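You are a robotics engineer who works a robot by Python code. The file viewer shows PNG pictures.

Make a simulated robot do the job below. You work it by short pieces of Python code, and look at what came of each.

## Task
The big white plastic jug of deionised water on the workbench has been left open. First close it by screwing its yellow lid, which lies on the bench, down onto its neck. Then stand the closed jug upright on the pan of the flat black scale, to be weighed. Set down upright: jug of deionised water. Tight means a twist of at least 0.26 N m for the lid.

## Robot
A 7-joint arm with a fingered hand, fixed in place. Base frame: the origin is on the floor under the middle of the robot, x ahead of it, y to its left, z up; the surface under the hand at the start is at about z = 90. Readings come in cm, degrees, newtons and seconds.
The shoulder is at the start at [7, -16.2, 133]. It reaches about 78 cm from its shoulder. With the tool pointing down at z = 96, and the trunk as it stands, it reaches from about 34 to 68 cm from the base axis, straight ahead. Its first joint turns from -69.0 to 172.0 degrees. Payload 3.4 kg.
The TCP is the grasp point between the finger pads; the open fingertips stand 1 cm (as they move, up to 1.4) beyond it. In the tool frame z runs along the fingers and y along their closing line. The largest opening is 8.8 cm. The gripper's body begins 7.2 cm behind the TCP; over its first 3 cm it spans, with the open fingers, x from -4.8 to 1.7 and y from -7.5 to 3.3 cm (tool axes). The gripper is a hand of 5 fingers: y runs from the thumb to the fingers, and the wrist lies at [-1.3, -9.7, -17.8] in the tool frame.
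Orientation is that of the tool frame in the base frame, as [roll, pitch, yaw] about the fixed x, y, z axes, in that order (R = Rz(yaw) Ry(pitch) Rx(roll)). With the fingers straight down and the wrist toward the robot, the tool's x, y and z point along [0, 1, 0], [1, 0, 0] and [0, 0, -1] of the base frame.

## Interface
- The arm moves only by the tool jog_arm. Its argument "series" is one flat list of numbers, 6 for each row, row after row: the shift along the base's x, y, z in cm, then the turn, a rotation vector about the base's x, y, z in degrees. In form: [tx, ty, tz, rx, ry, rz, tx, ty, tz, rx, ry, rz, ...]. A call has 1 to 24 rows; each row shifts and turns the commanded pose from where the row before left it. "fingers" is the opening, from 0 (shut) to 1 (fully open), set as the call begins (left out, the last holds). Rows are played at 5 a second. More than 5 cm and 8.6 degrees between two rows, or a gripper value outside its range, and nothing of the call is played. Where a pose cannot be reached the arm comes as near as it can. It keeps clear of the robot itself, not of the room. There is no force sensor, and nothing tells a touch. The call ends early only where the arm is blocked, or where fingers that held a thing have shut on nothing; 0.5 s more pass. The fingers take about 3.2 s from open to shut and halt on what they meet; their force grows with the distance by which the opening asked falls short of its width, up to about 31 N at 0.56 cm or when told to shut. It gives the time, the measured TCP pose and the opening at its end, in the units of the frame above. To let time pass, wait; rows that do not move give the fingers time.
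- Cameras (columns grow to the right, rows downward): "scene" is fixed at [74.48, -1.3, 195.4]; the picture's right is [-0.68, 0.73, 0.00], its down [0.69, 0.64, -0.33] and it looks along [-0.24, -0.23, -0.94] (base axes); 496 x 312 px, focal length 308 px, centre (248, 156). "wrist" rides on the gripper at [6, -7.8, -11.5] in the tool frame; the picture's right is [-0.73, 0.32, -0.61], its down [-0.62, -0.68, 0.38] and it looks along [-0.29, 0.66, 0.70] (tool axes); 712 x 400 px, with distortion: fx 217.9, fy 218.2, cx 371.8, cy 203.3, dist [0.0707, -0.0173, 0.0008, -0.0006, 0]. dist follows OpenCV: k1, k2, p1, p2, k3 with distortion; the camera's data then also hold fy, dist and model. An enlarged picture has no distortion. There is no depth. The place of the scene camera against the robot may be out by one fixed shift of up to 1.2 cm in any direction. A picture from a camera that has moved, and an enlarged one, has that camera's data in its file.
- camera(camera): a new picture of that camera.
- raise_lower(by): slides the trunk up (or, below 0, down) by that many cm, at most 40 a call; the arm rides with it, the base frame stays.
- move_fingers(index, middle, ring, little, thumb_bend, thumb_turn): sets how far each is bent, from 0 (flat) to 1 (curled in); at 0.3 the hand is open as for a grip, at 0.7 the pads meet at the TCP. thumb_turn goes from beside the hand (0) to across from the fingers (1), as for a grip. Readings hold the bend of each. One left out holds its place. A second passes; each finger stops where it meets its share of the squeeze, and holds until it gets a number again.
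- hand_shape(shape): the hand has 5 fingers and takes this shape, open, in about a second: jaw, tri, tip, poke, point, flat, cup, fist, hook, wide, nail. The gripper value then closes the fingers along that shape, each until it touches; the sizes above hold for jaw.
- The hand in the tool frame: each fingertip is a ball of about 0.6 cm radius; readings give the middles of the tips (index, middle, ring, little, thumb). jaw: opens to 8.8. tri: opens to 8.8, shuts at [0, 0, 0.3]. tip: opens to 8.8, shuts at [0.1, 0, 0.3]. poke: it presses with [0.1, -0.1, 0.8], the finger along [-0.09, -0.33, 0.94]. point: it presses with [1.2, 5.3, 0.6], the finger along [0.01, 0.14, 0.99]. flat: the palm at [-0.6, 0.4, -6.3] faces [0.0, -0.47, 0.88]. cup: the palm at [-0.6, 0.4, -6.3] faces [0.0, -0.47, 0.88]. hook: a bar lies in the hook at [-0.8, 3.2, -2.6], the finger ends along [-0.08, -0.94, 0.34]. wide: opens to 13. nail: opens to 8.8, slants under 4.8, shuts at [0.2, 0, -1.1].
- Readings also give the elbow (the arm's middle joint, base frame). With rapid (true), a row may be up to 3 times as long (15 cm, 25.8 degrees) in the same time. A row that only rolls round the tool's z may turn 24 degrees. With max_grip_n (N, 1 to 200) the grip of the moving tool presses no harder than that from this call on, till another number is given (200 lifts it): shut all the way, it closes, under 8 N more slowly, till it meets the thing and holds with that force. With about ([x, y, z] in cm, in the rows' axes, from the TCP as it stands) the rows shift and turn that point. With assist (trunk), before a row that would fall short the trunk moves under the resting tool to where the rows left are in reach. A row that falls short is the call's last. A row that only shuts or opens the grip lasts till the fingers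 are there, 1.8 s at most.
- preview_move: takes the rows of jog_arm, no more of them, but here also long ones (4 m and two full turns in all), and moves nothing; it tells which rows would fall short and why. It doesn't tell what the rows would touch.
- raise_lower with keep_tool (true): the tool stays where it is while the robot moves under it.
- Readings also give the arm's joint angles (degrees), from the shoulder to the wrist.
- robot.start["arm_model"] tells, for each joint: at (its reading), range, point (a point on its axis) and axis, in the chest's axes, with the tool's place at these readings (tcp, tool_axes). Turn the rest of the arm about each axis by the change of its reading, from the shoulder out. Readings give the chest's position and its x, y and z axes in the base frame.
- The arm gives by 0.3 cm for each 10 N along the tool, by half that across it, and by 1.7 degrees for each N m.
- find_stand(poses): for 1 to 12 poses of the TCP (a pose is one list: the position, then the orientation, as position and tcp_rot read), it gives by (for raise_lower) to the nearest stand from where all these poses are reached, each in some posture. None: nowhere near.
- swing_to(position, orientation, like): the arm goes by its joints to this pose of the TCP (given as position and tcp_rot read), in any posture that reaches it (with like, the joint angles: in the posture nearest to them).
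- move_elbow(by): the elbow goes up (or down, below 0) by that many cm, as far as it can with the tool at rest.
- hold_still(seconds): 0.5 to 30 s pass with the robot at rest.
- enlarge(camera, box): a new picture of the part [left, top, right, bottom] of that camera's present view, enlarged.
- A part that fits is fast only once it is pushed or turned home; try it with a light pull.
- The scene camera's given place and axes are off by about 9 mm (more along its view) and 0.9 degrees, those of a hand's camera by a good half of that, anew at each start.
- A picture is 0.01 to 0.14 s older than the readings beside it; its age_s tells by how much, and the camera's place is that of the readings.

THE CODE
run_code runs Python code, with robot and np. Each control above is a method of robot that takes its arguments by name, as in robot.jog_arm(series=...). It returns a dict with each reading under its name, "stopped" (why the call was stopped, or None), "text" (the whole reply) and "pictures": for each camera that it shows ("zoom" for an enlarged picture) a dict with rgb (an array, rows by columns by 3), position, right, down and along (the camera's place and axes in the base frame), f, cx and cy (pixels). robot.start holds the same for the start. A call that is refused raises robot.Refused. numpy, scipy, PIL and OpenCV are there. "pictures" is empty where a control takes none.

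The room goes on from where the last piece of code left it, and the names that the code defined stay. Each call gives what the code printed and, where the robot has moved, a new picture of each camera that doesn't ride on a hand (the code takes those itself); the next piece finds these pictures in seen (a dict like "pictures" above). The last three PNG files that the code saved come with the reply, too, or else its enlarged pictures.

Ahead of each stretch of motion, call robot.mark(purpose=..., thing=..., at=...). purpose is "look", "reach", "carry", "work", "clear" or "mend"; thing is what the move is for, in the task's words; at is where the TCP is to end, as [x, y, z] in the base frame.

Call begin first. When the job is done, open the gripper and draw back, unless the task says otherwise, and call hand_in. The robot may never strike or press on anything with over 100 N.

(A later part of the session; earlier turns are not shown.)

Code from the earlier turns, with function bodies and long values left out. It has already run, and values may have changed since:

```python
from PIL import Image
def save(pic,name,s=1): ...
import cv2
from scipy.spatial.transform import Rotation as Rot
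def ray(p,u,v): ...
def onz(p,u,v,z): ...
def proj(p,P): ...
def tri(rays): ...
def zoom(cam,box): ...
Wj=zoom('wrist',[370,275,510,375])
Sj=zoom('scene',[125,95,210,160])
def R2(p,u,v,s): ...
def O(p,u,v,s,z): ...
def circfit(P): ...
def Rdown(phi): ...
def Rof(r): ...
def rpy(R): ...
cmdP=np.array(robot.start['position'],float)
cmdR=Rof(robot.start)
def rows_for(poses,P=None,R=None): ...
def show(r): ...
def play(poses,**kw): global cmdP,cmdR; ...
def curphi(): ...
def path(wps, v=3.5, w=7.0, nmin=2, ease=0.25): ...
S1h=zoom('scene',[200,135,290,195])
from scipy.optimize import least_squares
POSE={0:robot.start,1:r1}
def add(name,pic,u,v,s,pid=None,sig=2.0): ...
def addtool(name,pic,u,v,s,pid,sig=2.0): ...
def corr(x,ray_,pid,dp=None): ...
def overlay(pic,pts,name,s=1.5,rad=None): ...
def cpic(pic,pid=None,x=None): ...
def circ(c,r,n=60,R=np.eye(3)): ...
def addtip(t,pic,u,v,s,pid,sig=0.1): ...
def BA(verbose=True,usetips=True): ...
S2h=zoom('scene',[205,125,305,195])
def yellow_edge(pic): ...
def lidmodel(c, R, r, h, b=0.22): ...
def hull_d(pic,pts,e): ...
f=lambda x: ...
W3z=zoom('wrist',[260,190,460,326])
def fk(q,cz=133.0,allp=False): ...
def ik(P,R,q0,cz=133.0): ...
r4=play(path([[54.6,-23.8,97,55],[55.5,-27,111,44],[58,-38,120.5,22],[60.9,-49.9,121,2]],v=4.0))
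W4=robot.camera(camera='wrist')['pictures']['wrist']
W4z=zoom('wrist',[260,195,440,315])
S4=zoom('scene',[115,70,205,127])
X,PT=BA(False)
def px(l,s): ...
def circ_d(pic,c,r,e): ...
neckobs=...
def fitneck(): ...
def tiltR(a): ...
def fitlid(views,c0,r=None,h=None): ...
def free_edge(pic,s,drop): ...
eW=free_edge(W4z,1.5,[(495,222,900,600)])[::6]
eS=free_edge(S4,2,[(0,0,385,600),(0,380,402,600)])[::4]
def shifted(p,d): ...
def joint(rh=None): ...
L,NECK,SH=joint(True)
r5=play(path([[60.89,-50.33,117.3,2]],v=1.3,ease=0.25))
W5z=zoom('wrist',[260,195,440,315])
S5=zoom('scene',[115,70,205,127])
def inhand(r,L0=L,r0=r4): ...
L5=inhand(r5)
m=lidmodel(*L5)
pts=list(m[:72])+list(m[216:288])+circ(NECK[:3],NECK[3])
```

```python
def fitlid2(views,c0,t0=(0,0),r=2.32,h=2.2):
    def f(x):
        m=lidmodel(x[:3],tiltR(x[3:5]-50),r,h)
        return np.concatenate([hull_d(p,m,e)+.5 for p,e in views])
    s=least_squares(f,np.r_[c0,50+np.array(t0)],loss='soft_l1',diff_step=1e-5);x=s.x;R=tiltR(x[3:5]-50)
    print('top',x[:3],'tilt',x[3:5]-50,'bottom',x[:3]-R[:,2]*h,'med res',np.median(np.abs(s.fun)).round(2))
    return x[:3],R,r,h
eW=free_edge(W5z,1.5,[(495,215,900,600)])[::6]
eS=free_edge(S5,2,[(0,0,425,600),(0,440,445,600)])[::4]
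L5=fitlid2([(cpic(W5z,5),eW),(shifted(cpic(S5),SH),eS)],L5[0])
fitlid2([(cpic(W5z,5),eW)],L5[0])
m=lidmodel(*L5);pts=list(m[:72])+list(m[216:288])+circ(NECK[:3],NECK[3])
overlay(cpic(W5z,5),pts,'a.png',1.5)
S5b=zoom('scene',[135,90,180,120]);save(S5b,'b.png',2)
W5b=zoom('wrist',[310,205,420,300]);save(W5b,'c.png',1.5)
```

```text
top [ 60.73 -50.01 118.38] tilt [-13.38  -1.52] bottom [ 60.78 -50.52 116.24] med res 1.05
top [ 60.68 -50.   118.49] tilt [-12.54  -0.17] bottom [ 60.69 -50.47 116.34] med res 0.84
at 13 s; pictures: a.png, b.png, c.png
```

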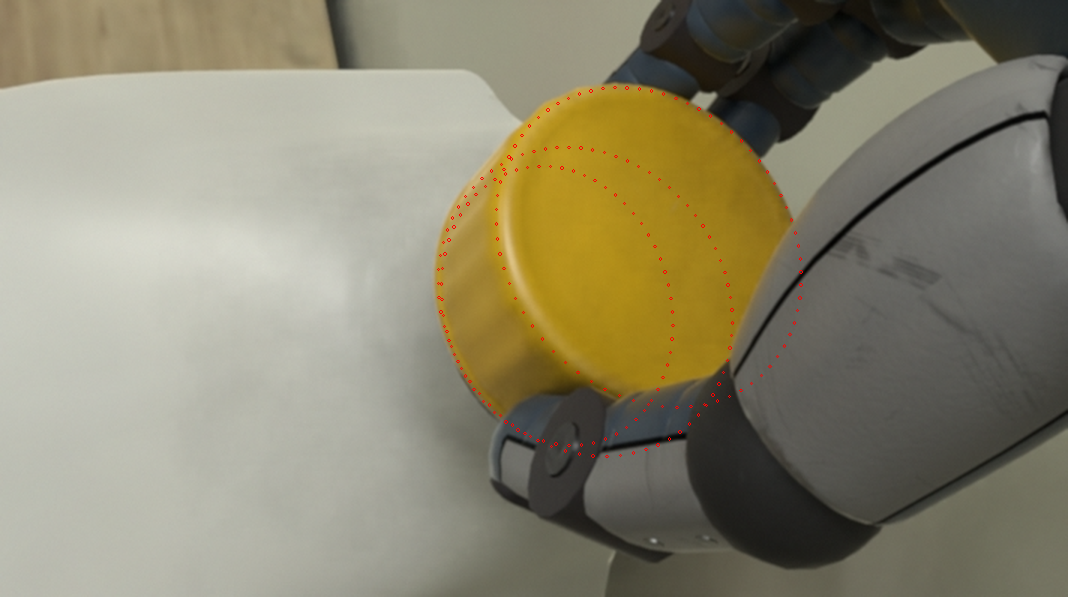

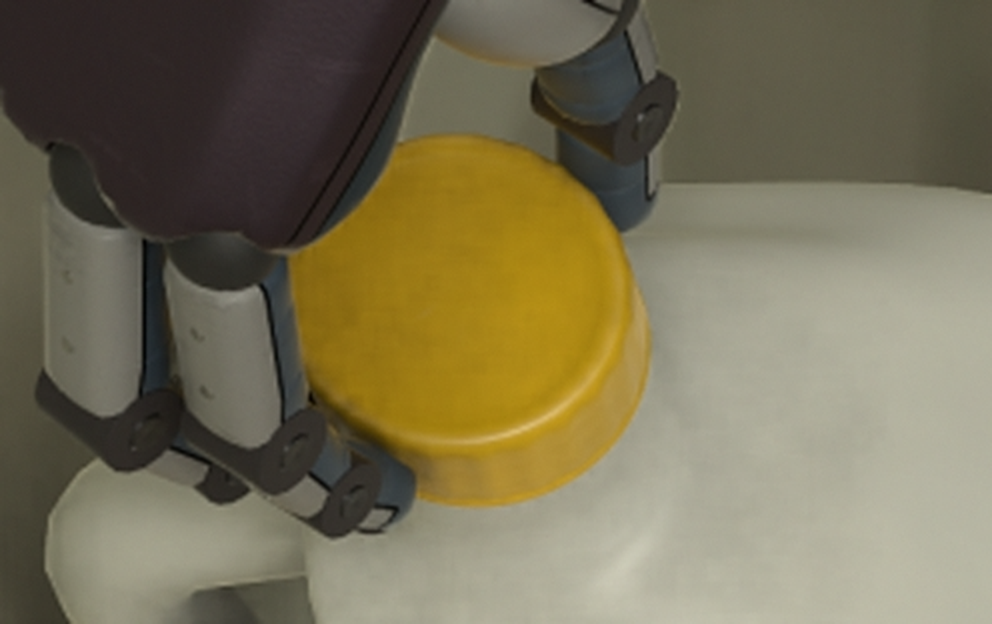

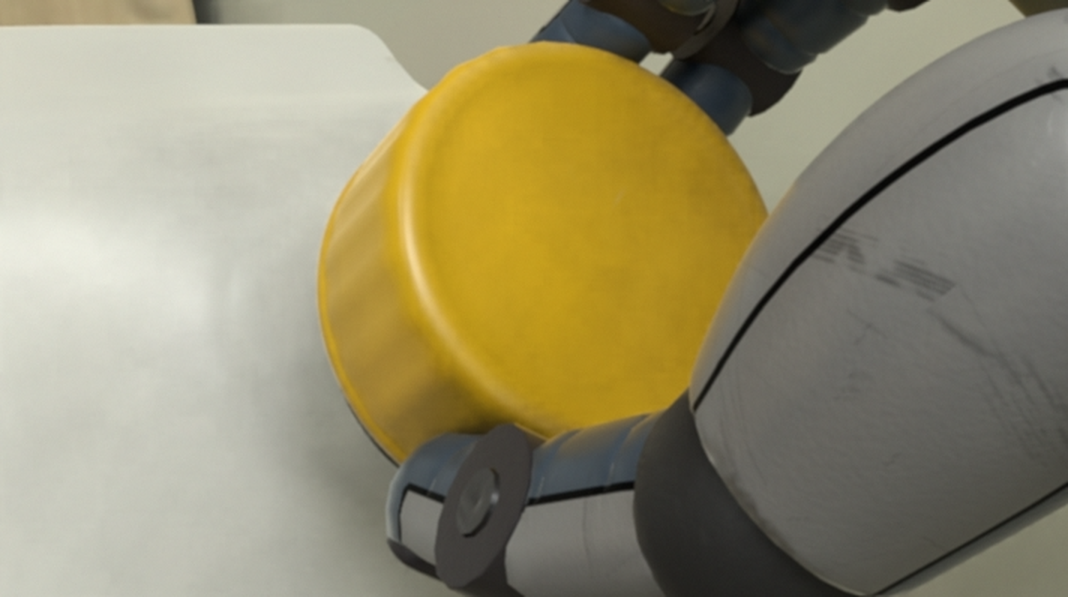

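```python
robot.mark(purpose='carry',thing='yellow lid',at=[60.9,-50.4,117.3])
def meas(r,pid,c0=None,img=True):
    POSE[pid]=r
    Wz=zoom('wrist',[260,195,440,315]);Sz=zoom('scene',[115,70,205,127])
    eW=free_edge(Wz,1.5,[(490,212,900,600)])[::6]
    Lx=fitlid2([(cpic(Wz,pid),eW)],np.array(r['position'])+[0,0,0.85] if c0 is None else c0)
    print('   lid top in tool',Rof(r).T@(Lx[0]-r['position']),'tips',[r['fingertips'][i] for i in (0,1,4)])
    m=lidmodel(*Lx);pts=list(m[:72])+list(m[216:288])
    if img: overlay(cpic(Wz,pid),pts,'a.png',1.5);overlay(shifted(cpic(Sz),SH),pts,'b.png',2)
    return Lx,Wz,Sz
r6=play(path([[60.92,-50.68,117.45,2]],v=0.25))
L6,W6z,S6=meas(r6,6)
```

```text
t 14.4 pos [60.93, -50.49, 117.62] dP [0.01 0.19 0.17] dR [ 0.01 -0.2  -0.1 ] w 3.77 stopped None
   q [97.3, 50.7, -105.2, 26.7, 119.2, -57.1, -32.1] elbow [28.29, -38.41, 134.83] chest [0.17, -0.28, 132.97]
top [ 60.92 -50.53 118.34] tilt [ 0.98 -1.16] bottom [ 60.96 -50.49 116.14] med res 0.32
   lid top in tool [-0.04 -0.01 -0.72] tips [[0.74, 2.41, 0.33], [-0.66, 2.5, 0.32], [-0.06, -2.92, 0.14]]
at 14 s; pictures: scene, a.png, b.png
```

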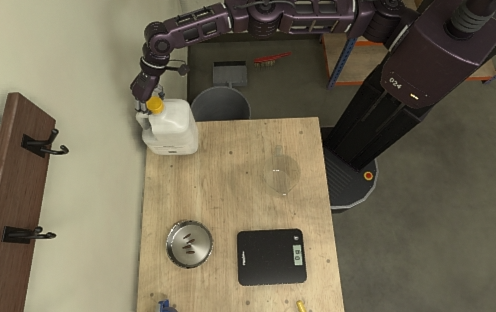

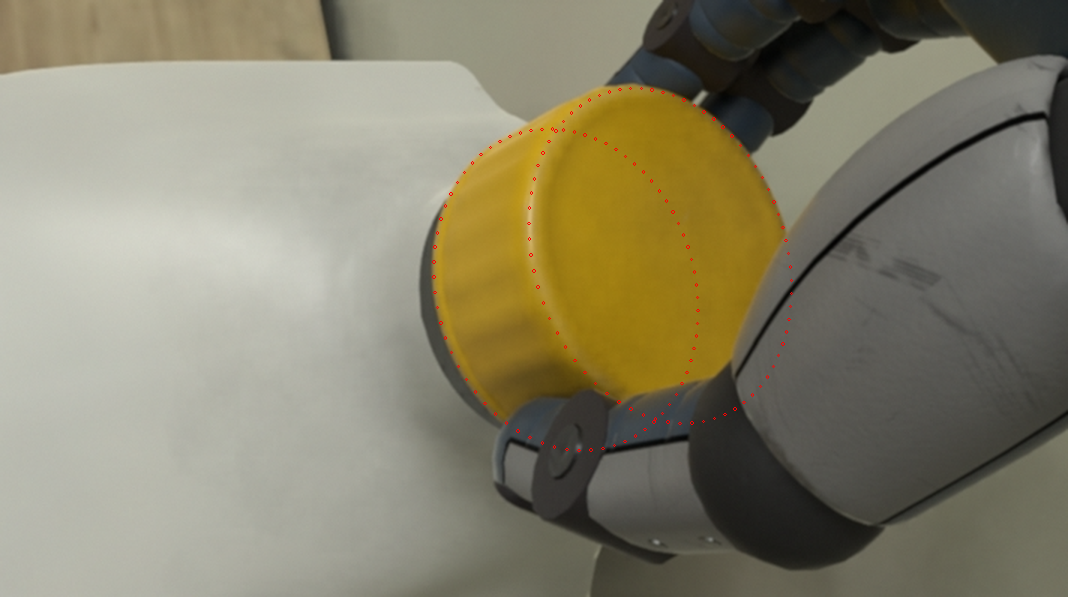

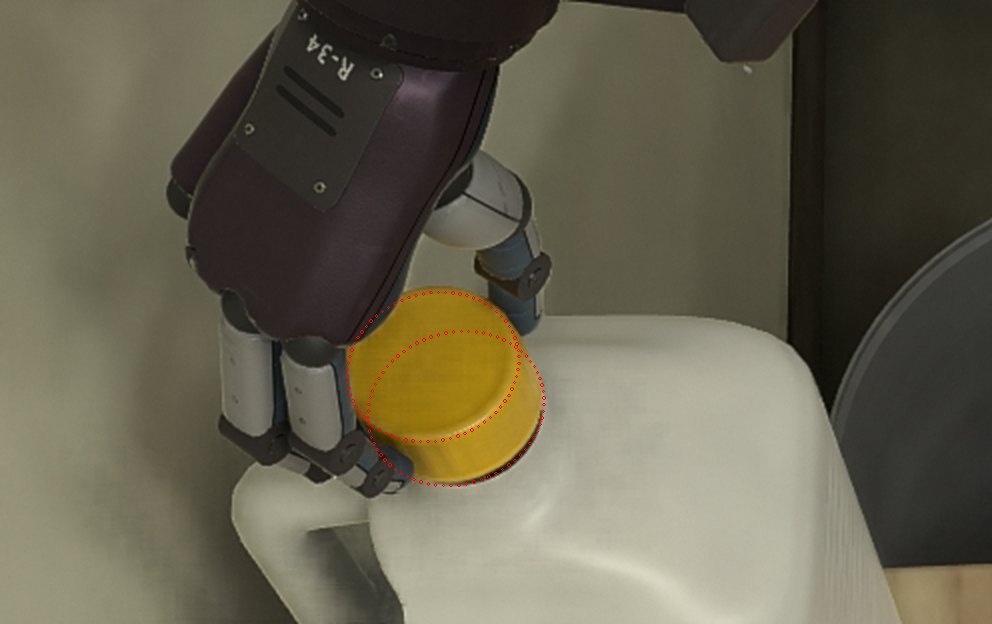

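```python
robot.mark(purpose='carry',thing='yellow lid',at=[60.9,-50.5,116.9])
r7=play(path([[60.9,-50.72,116.7,2]],v=0.35))
L7,W7z,S7=meas(r7,7)
```

```text
t 15.3 pos [61.03, -50.35, 117.02] dP [0.13 0.37 0.32] dR [ 0.01 -0.2   0.1 ] w 3.77 stopped None
   q [96.5, 51.1, -104.8, 27.5, 119.1, -56.3, -32.0] elbow [28.69, -38.28, 134.99] chest [0.16, -0.25, 132.97]
top [ 60.93 -50.69 117.83] tilt [ 3.15 -0.07] bottom [ 60.93 -50.57 115.63] med res 0.25
   lid top in tool [-0.33 -0.11 -0.81] tips [[0.74, 2.41, 0.33], [-0.66, 2.5, 0.32], [-0.12, -2.81, 0.17]]
at 15 s; pictures: scene, a.png, b.png
```

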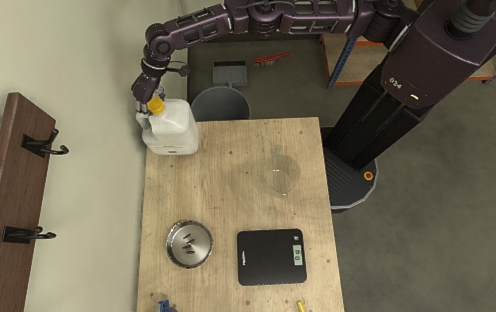

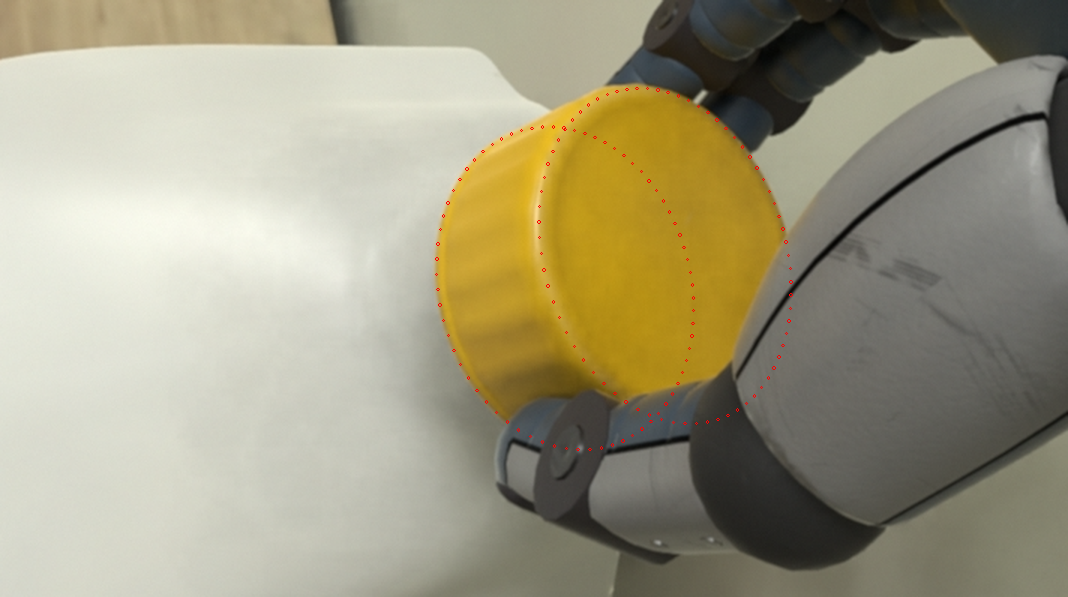

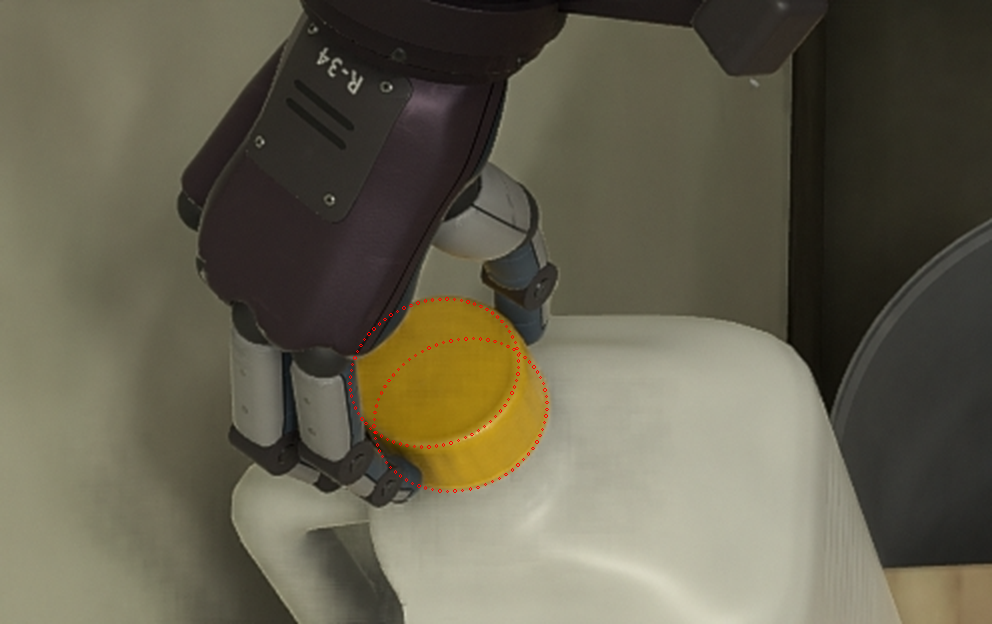

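```python
r8=play(path([[60.88,-50.64,116.25,2]],v=0.35))
L8,W8z,S8=meas(r8,8)
def track(A,B,u,v,s=2,h=14,srch=25):
    a=cv2.cvtColor(A['rgb'].astype(np.uint8),cv2.COLOR_RGB2GRAY);b=cv2.cvtColor(B['rgb'].astype(np.uint8),cv2.COLOR_RGB2GRAY)
    u=int(u/s);v=int(v/s);T=a[v-h:v+h+1,u-h:u+h+1];u0=max(0,u-h-srch);v0=max(0,v-h-srch)
    c=cv2.matchTemplate(b[v0:v+h+srch+1,u0:u+h+srch+1],T,cv2.TM_CCOEFF_NORMED);j,i=np.unravel_index(c.argmax(),c.shape)
    sub=lambda m,z,p:0.5*(m-p)/(m-2*z+p)
    return np.array([u0+i+sub(*c[j,i-1:i+2])+h-u,v0+j+sub(*c[j-1:j+2,i])+h-v]),round(float(c.max()),2)
def lidscene(Sz):
    e=yellow_edge(Sz);return np.array([e[:,0].max(),e[:,1].max(),e[:,1].min()])
print('px per cm down',proj(cpic(S7),[[60.9,-50.5,123]])-proj(cpic(S7),[[60.9,-50.5,124]]))
print('hand 6->7',track(S6,S7,320,187),'7->8',track(S7,S8,330,200));print([lidscene(s) for s in (S6,S7,S8)])
```

```text
t 16.0 pos [61.19, -50.47, 116.51] dP [0.31 0.17 0.26] dR [-0.09 -0.3  -0.1 ] w 3.77 stopped None
   q [96.0, 51.4, -104.7, 28.1, 119.1, -55.6, -31.9] elbow [28.4, -38.6, 134.59] chest [0.1, -0.22, 132.98]
top [ 60.85 -50.41 117.43] tilt [ 0.61 -0.72] bottom [ 60.88 -50.39 115.23] med res 0.37
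   lid top in tool [ 0.07 -0.33 -0.92] tips [[0.68, 2.52, 0.34], [-0.66, 2.5, 0.32], [-0.07, -2.87, 0.23]]
px per cm down [[ 6.16 10.47]]
hand 6->7 (array([4.87, 6.25]), 0.89) 7->8 (array([3.76, 5.11]), 0.88)
[array([270., 240., 143.]), array([273., 244., 148.]), array([275., 248., 153.])]
at 16 s; pictures: scene, a.png, b.png
```

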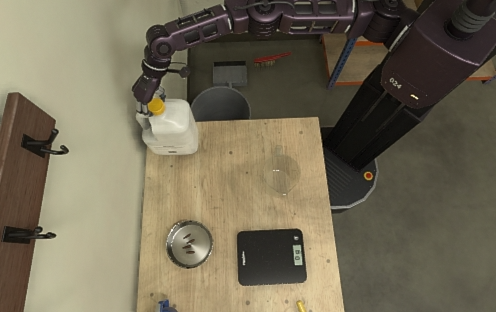

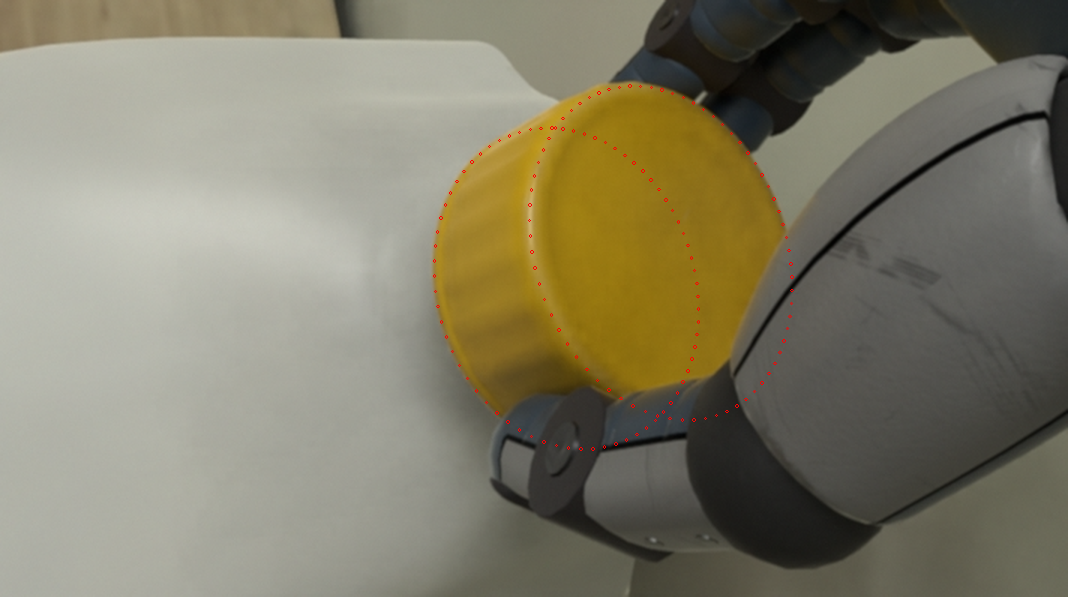

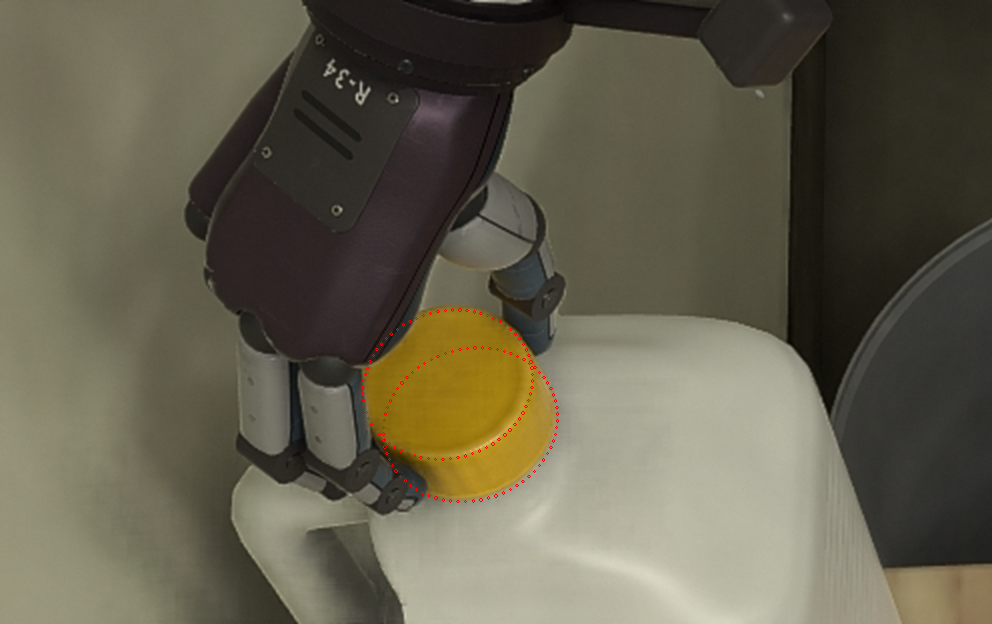

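```python
r9=play(path([[60.84,-50.66,115.8,2]],v=0.35))
L9,W9z,S9=meas(r9,9)
print('hand 8->9',track(S8,S9,337,210));print([lidscene(s) for s in (S8,S9)])
for r_,W_ in ((r4,W4z),(r5,W5z),(r6,W6z),(r7,W7z),(r8,W8z),(r9,W9z)):
    print(r_['position'],np.array(W_['position'])-Rof(r_)@[6,-7.8,-11.5])
```

```text
t 16.6 pos [60.8, -50.37, 116.35] dP [-0.04  0.29  0.55] dR [-0.08 -0.6  -0.1 ] w 3.8 stopped None
   q [95.5, 51.4, -104.2, 27.7, 119.3, -55.4, -32.4] elbow [28.16, -38.75, 134.11] chest [0.1, -0.13, 132.99]
top [ 60.73 -50.54 117.3 ] tilt [ 0.92 -0.01] bottom [ 60.73 -50.5  115.1 ] med res 0.35
   lid top in tool [-0.17 -0.07 -0.95] tips [[0.68, 2.52, 0.34], [-0.66, 2.5, 0.32], [-0.05, -2.85, 0.2]]
hand 8->9 (array([ 2.15, -0.58]), 0.84)
[array([275., 248., 153.]), array([276., 248., 153.])]
[60.93, -49.96, 121.01] [ 60.82 -49.88 120.9 ]
[60.91, -49.98, 117.6] [ 60.76 -50.1  117.47]
[60.93, -50.49, 117.62] [ 60.96 -50.4  117.39]
[61.03, -50.35, 117.02] [ 60.98 -50.45 116.85]
[61.19, -50.47, 116.51] [ 60.89 -50.29 116.44]
[60.8, -50.37, 116.35] [ 60.74 -50.41 116.21]
at 17 s; pictures: scene, a.png, b.png
```

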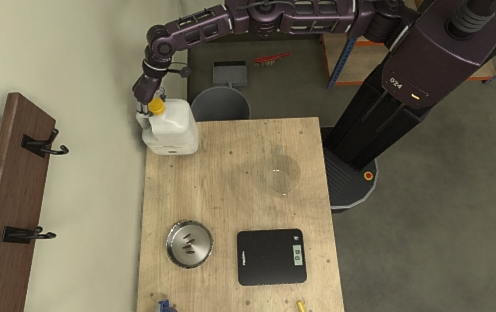

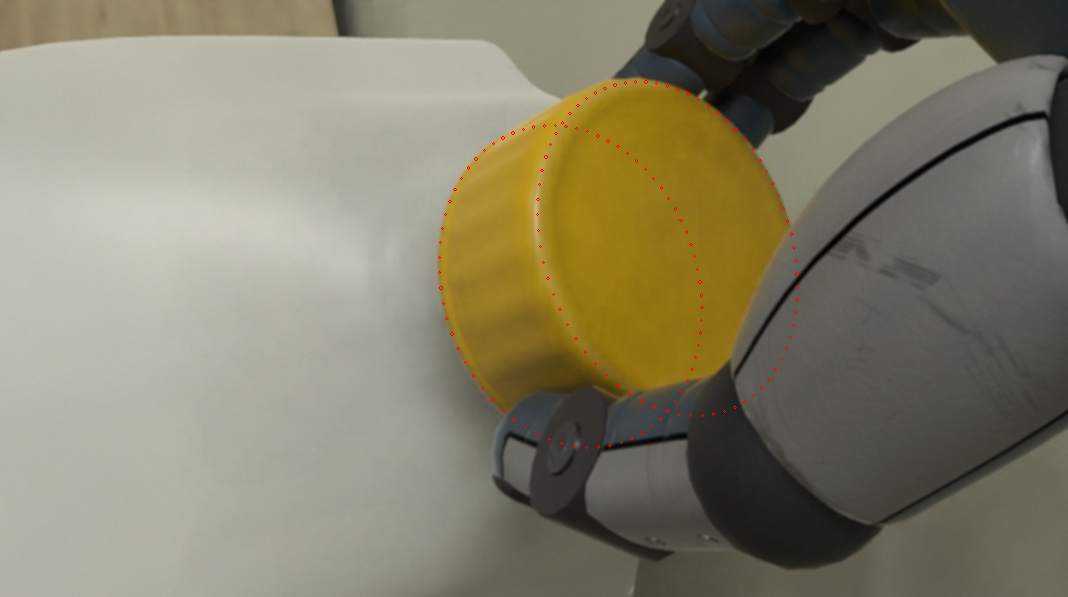

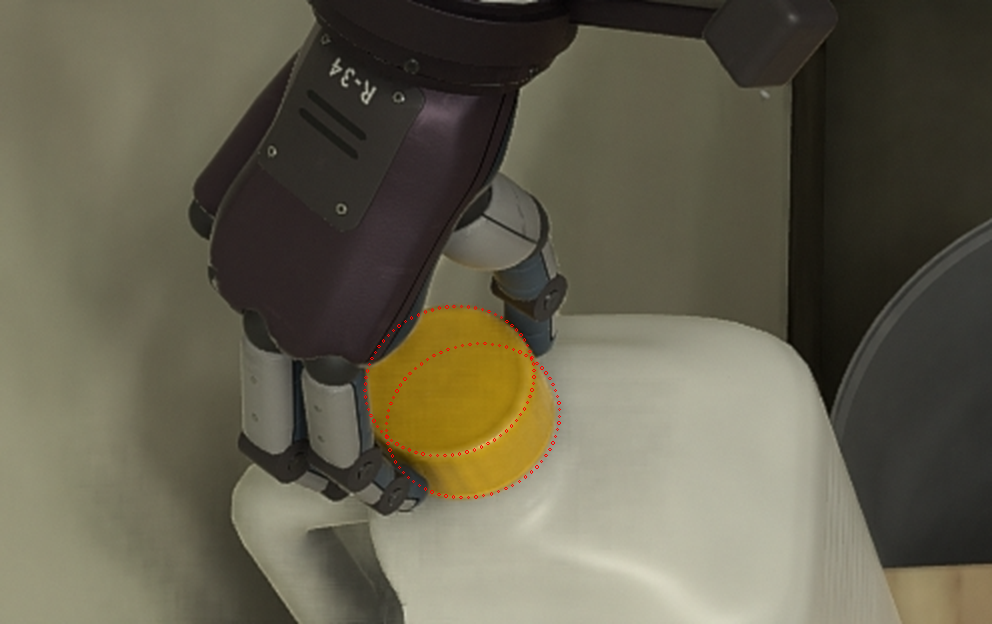

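```python
robot.mark(purpose='work',thing='yellow lid',at=[60.85,-50.5,116.2])
SJ0=zoom('scene',[125,95,210,160])
r10=play(path([[60.86,-50.55,115.9,-35],[60.88,-50.6,115.9,-82]],w=8,ease=0.2),max_grip_n=20)
L10,W10z,S10=meas(r10,10)
SJ=zoom('scene',[125,95,210,160]);save(SJ,'c.png',2)
def jugmove(SJ): print('jug px shifts: barcode',track(Sj,SJ,545,548),'left base',track(Sj,SJ,375,555),'right base',track(Sj,SJ,765,545),'shoulder',track(Sj,SJ,630,315))
jugmove(SJ0);jugmove(SJ);print(lidscene(S10))
```

```text
t 19.7 pos [60.82, -50.42, 116.27] dP [-0.06  0.18  0.37] dR [-0.07 -0.21  0.2 ] w 3.61 stopped None
   q [99.0, 36.6, -122.9, 27.4, 81.6, -72.8, 76.7] elbow [33.13, -32.72, 135.67] chest [0.2, -0.28, 132.85]
top [ 60.61 -50.58 117.29] tilt [-0.79 -0.6 ] bottom [ 60.64 -50.61 115.09] med res 0.41
   lid top in tool [-0.22  0.13 -1.02] tips [[0.65, 2.48, 0.32], [-0.66, 2.5, 0.32], [-0.1, -2.79, 0.21]]
jug px shifts: barcode (array([ 0.03, -0.05]), 1.0) left base (array([ 0.07, -0.02]), 1.0) right base (array([-0.02, -0.03]), 1.0) shoulder (array([ 0.21, -0.11]), 0.99)
jug px shifts: barcode (array([-0.51, -0.92]), 0.93) left base (array([-0.15, -0.9 ]), 0.99) right base (array([-0.38, -0.41]), 0.98) shoulder (array([ 0.11, -0.51]), 0.98)
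[222. 235. 172.]
at 20 s; pictures: scene, a.png, b.png, c.png
```

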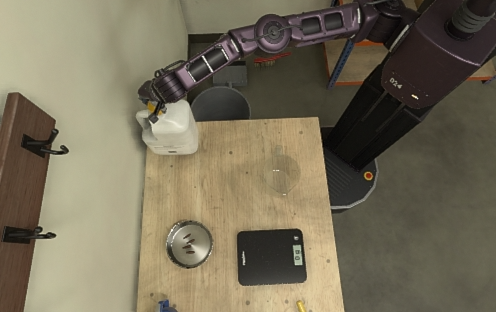

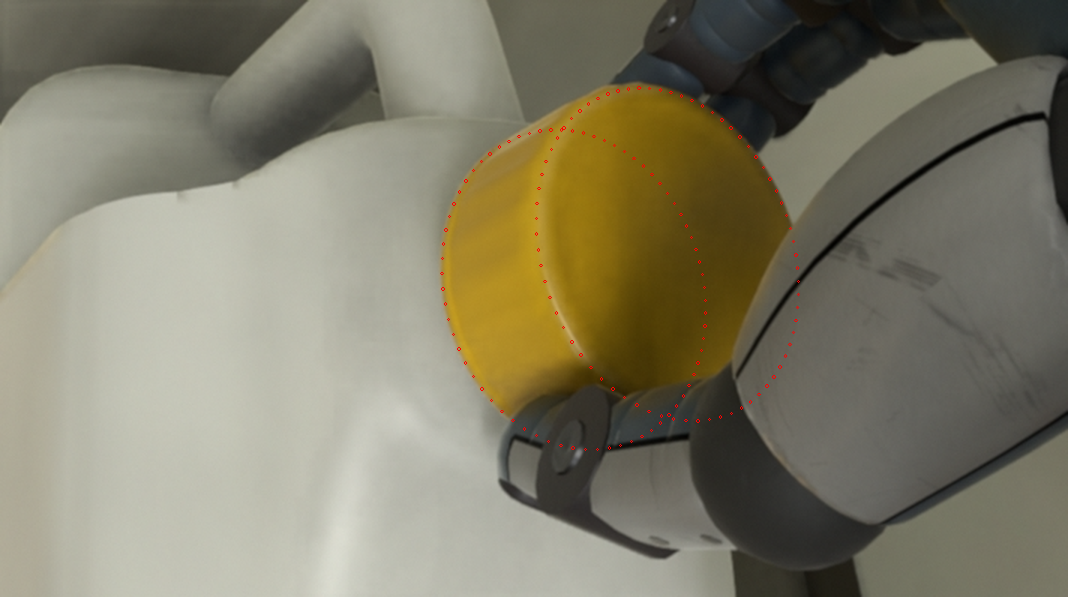

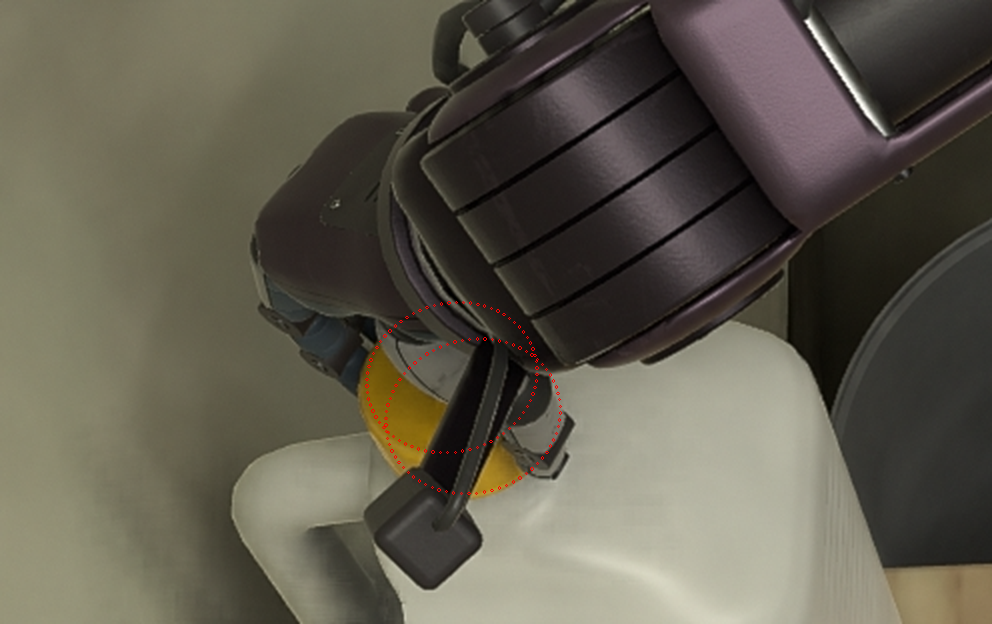

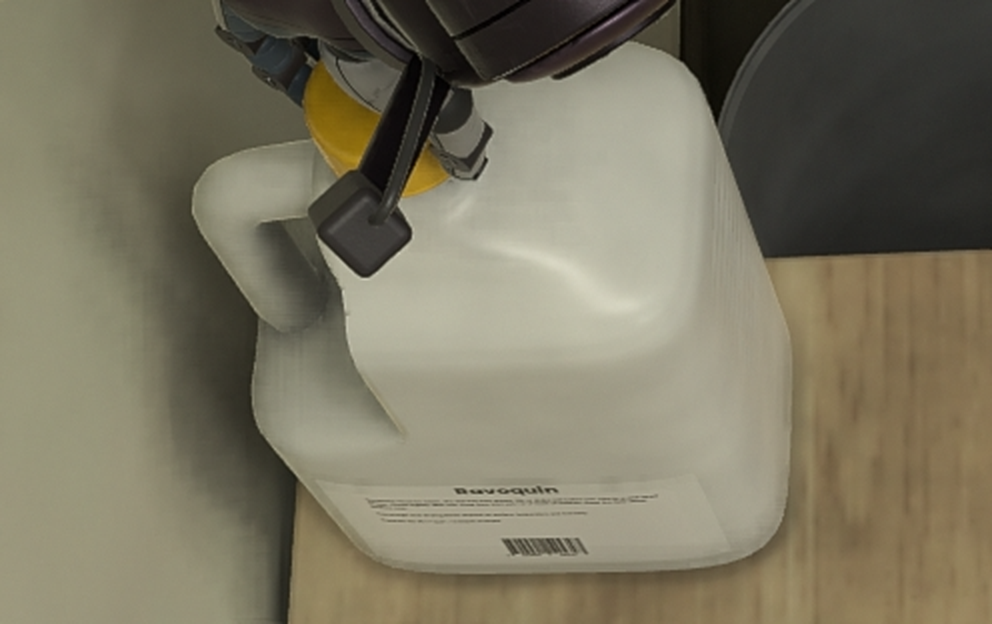

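```python
def back(z,ph=2):
    robot.mark(purpose='work',thing='yellow lid',at=[60.85,-50.5,z+0.2])
    return play([(cmdP.copy(),cmdR)]+path([[60.85,-50.62,z,ph]],w=8.4,ease=0.15),fingers=0.70)
r11=back(116.1)
L11,W11z,S11=meas(r11,11);print(lidscene(S11))
```

```text
t 23.7 pos [60.9, -50.39, 116.13] dP [0.05 0.23 0.03] dR [ 0.11 -0.3  -0.1 ] w 6.24 stopped None
   q [92.9, 52.2, -94.8, 29.3, 110.6, -56.9, -29.9] elbow [27.98, -38.89, 134.03] chest [0.1, -0.28, 132.9]
top [ 60.76 -50.54 117.37] tilt [1.2  1.59] bottom [ 60.7  -50.5  115.17] med res 0.33
   lid top in tool [-0.15 -0.14 -1.24] tips [[0.72, 3.76, 0.29], [-0.73, 3.72, 0.32], [0.02, -3.84, 0.21]]
[276. 248. 153.]
at 24 s; pictures: scene, a.png, b.png
```

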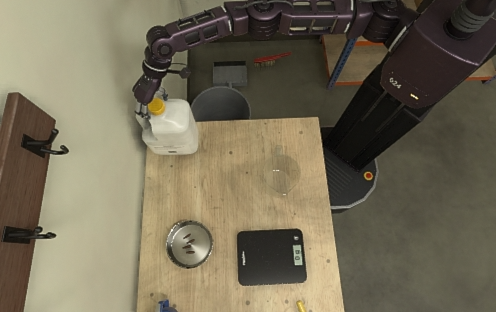

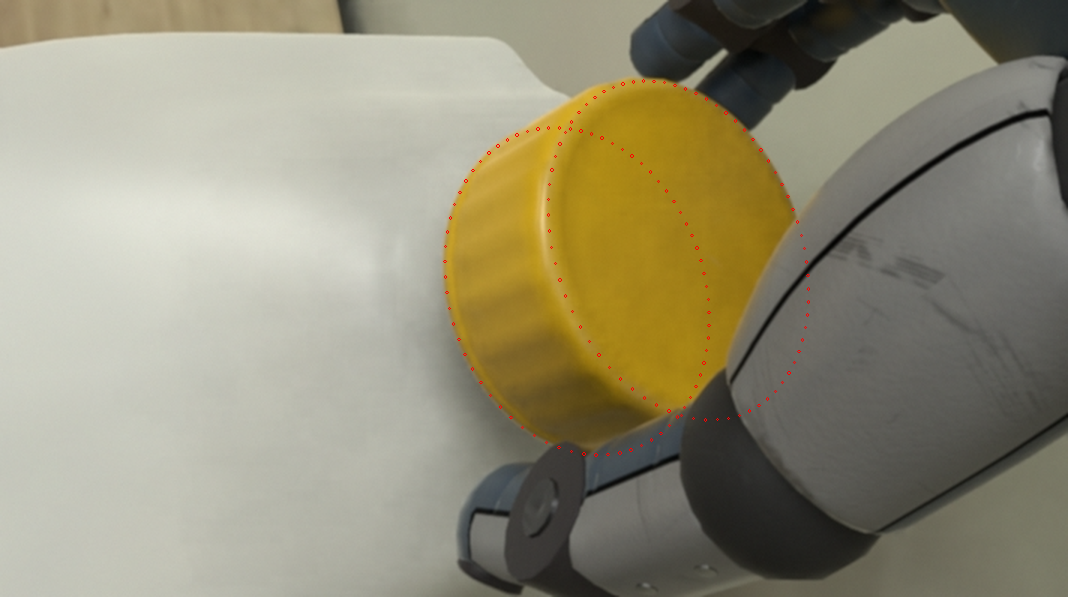

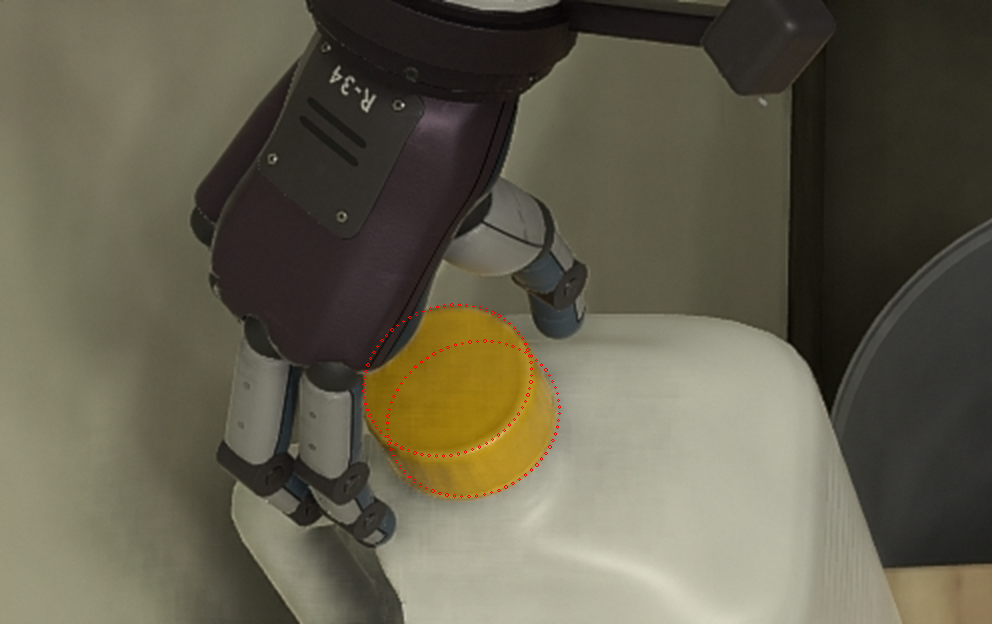

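```python
def stroke(z,ph=-82,grip=20,w=8):
    robot.mark(purpose='work',thing='yellow lid',at=[60.82,-50.5,z+0.25])
    p0=curphi()
    return play([(cmdP.copy(),cmdR)]+path([[60.83,-50.6,z+0.04,p0+(ph-p0)*0.25],[60.85,-50.62,z,ph]],w=w,ease=0.2),fingers=0.0,max_grip_n=grip)
r12=stroke(115.85)
L12,W12z,S12=meas(r12,12)
SJ=zoom('scene',[125,95,210,160]);jugmove(SJ);print(lidscene(S12))
```

```text
t 28.0 pos [60.76, -50.37, 116.21] dP [-0.09  0.25  0.36] dR [-0.27 -0.24  0.1 ] w 3.58 stopped None
   q [98.6, 37.6, -120.5, 29.3, 78.8, -73.3, 77.9] elbow [32.87, -33.17, 135.31] chest [-0.02, -0.26, 132.98]
top [ 60.48 -50.43 117.38] tilt [ 0.71 -0.7 ] bottom [ 60.51 -50.4  115.18] med res 0.55
   lid top in tool [-0.28  0.03 -1.17] tips [[0.75, 2.47, 0.27], [-0.77, 2.43, 0.24], [0.09, -2.93, 0.39]]
jug px shifts: barcode (array([-0.55, -0.9 ]), 0.93) left base (array([-0.13, -0.9 ]), 0.99) right base (array([-0.37, -0.38]), 0.99) shoulder (array([ 0.3, -0.2]), 0.99)
[225. 237. 171.]
at 28 s; pictures: scene, a.png, b.png
```

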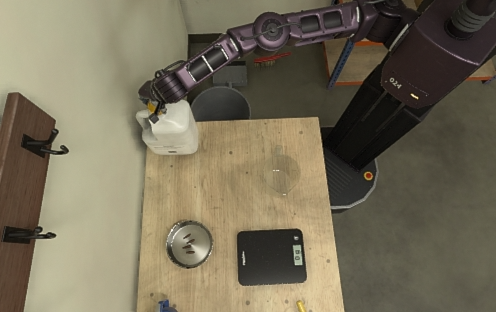

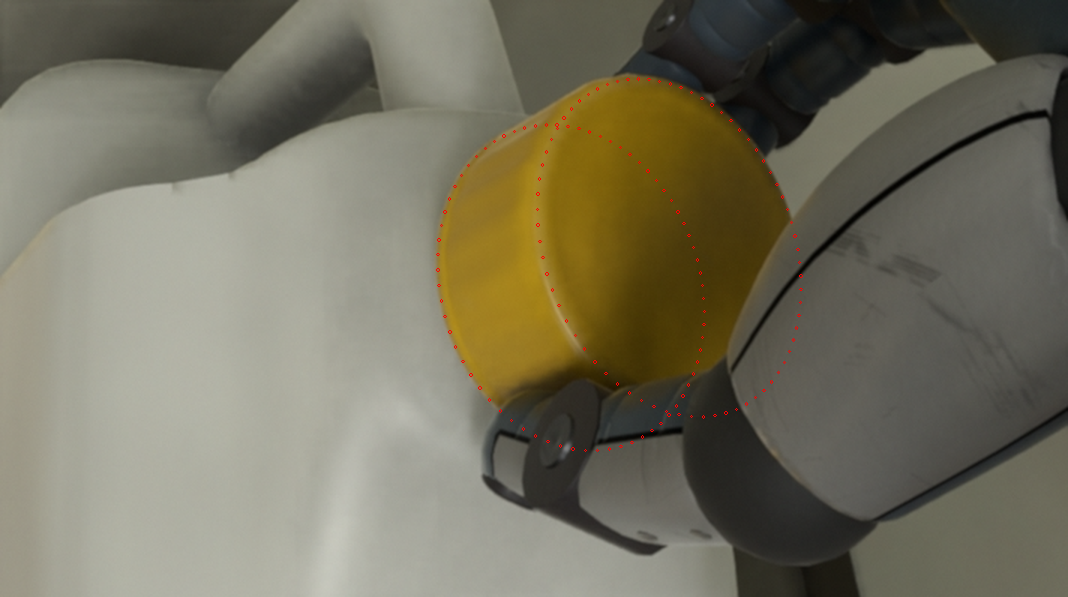

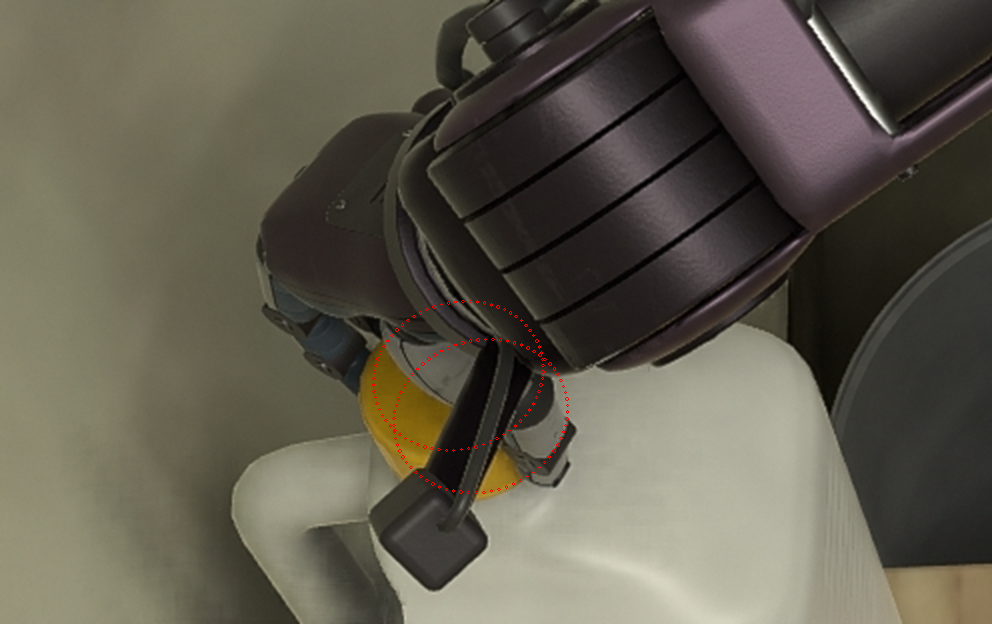

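```python
r13=back(116.05)
L13,W13z,S13=meas(r13,13,img=False);print(lidscene(S13))
from scipy.ndimage import gaussian_filter, map_coordinates
def topimg(Wz,pid,Lx,n=201,rad=2.0):
    g=np.linspace(-rad,rad,n);xx,yy=np.meshgrid(g,-g)
    P=Lx[0]+np.c_[xx.ravel(),yy.ravel(),0*xx.ravel()]@Lx[1].T
    uv=proj(cpic(Wz,pid),P);im=Wz['rgb'].astype(float)
    ch=[map_coordinates(im[...,k],[uv[:,1],uv[:,0]],order=1).reshape(n,n) for k in range(3)]
    m=(xx**2+yy**2<1.75**2)&(ch[2]<0.45*ch[0]);m=cv2.erode(m.astype(np.uint8),np.ones((7,7)))>0
    a=np.log(ch[0]+ch[1]+1);G=lambda s:gaussian_filter(a*m,s)/(gaussian_filter(m*1.0,s)+1e-9)
    h=(G(1.2)-G(5))*m;m=cv2.erode(m.astype(np.uint8),np.ones((13,13)))>0
    return h*m,m
def lidturn(A,B):
    (a,ma),(b,mb)=A,B;n=len(a);out=[]
    for ang in np.arange(-180,180,1.0):
        Mx=cv2.getRotationMatrix2D(((n-1)/2,(n-1)/2),ang,1);ar=cv2.warpAffine(a,Mx,(n,n))
        c=cv2.matchTemplate(np.pad(b,7).astype(np.float32),ar.astype(np.float32),cv2.TM_CCORR)
        out.append(c.max()/np.sqrt((a*a).sum()*(b*b).sum()))
    out=np.array(out);i=out.argmax();o2=np.roll(out,-i)[15:-15]
    return int(i-180),round(out[i],2),round(o2.max(),2)
T9,T11,T13=topimg(W9z,9,L9),topimg(W11z,11,L11),topimg(W13z,13,L13)
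print(lidturn(T9,T11),lidturn(T11,T13))
Image.fromarray(np.clip(128+np.hstack([t[0] for t in (T9,T11,T13)])*5000,0,255).astype(np.uint8)).resize((1206,402)).save('a.png')
```

```text
t 31.9 pos [60.84, -50.3, 116.1] dP [-0.01  0.32  0.05] dR [-0.09 -0.2   0.1 ] w 6.23 stopped None
   q [93.3, 52.8, -96.1, 30.6, 111.3, -56.4, -29.8] elbow [27.54, -39.22, 133.53] chest [0.01, -0.41, 132.92]
top [ 60.7  -50.39 117.38] tilt [1.89 2.54] bottom [ 60.61 -50.32 115.18] med res 0.42
   lid top in tool [-0.09 -0.14 -1.28] tips [[0.67, 3.65, 0.45], [-0.66, 3.67, 0.39], [-0.01, -3.86, 0.19]]
[277. 249. 154.]
(-18, np.float64(0.13), np.float64(0.12)) (0, np.float64(0.57), np.float64(0.13))
at 32 s; pictures: scene, a.png
```

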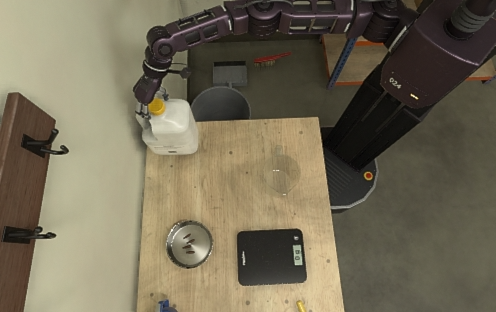

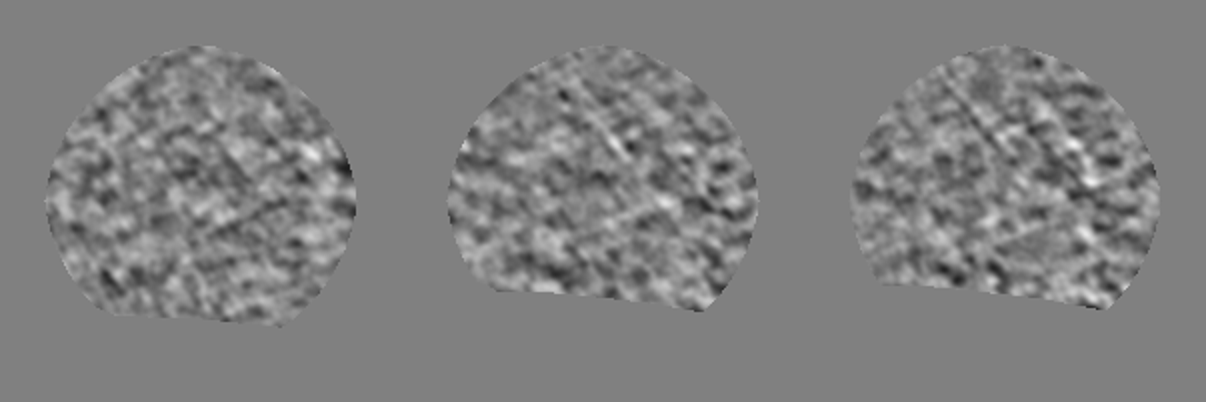

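```python
def hp(Wz,s1=0.8,s2=4):
    a=np.log(Wz['rgb'][...,:2].astype(float).sum(2)+1);return (gaussian_filter(a,s1)-gaussian_filter(a,s2)).astype(np.float32)
Wd={4:W4z,6:W6z,8:W8z,9:W9z,10:W10z,11:W11z,12:W12z,13:W13z}
for a,b in [(4,6),(6,8),(8,9),(9,10),(9,11),(11,12),(11,13),(10,12)]:
    c=cv2.matchTemplate(hp(Wd[b])[80:210,370:500],hp(Wd[a])[100:190,390:480],cv2.TM_CCOEFF_NORMED);j,i=np.unravel_index(c.argmax(),c.shape);print(a,b,i-20,j-20,round(c.max(),2),round(c[20,20],2))
ims=[np.clip(128+hp(Wd[k],1.0,12)[40:310,280:550]*3000,0,255) for k in Wd]
Image.fromarray(np.vstack([np.hstack(ims[:4]),np.hstack(ims[4:])]).astype(np.uint8)).resize((1512,756)).save('a.png')
```

```text
4 6 0 0 0.37 0.37
6 8 0 0 0.67 0.67
8 9 0 0 0.37 0.37
9 10 20 -20 0.17 0.04
9 11 0 17 0.15 -0.07
11 12 -5 -18 0.12 0.07
11 13 0 0 0.57 0.57
10 12 6 1 0.2 0.19
at 32 s; pictures: a.png
```

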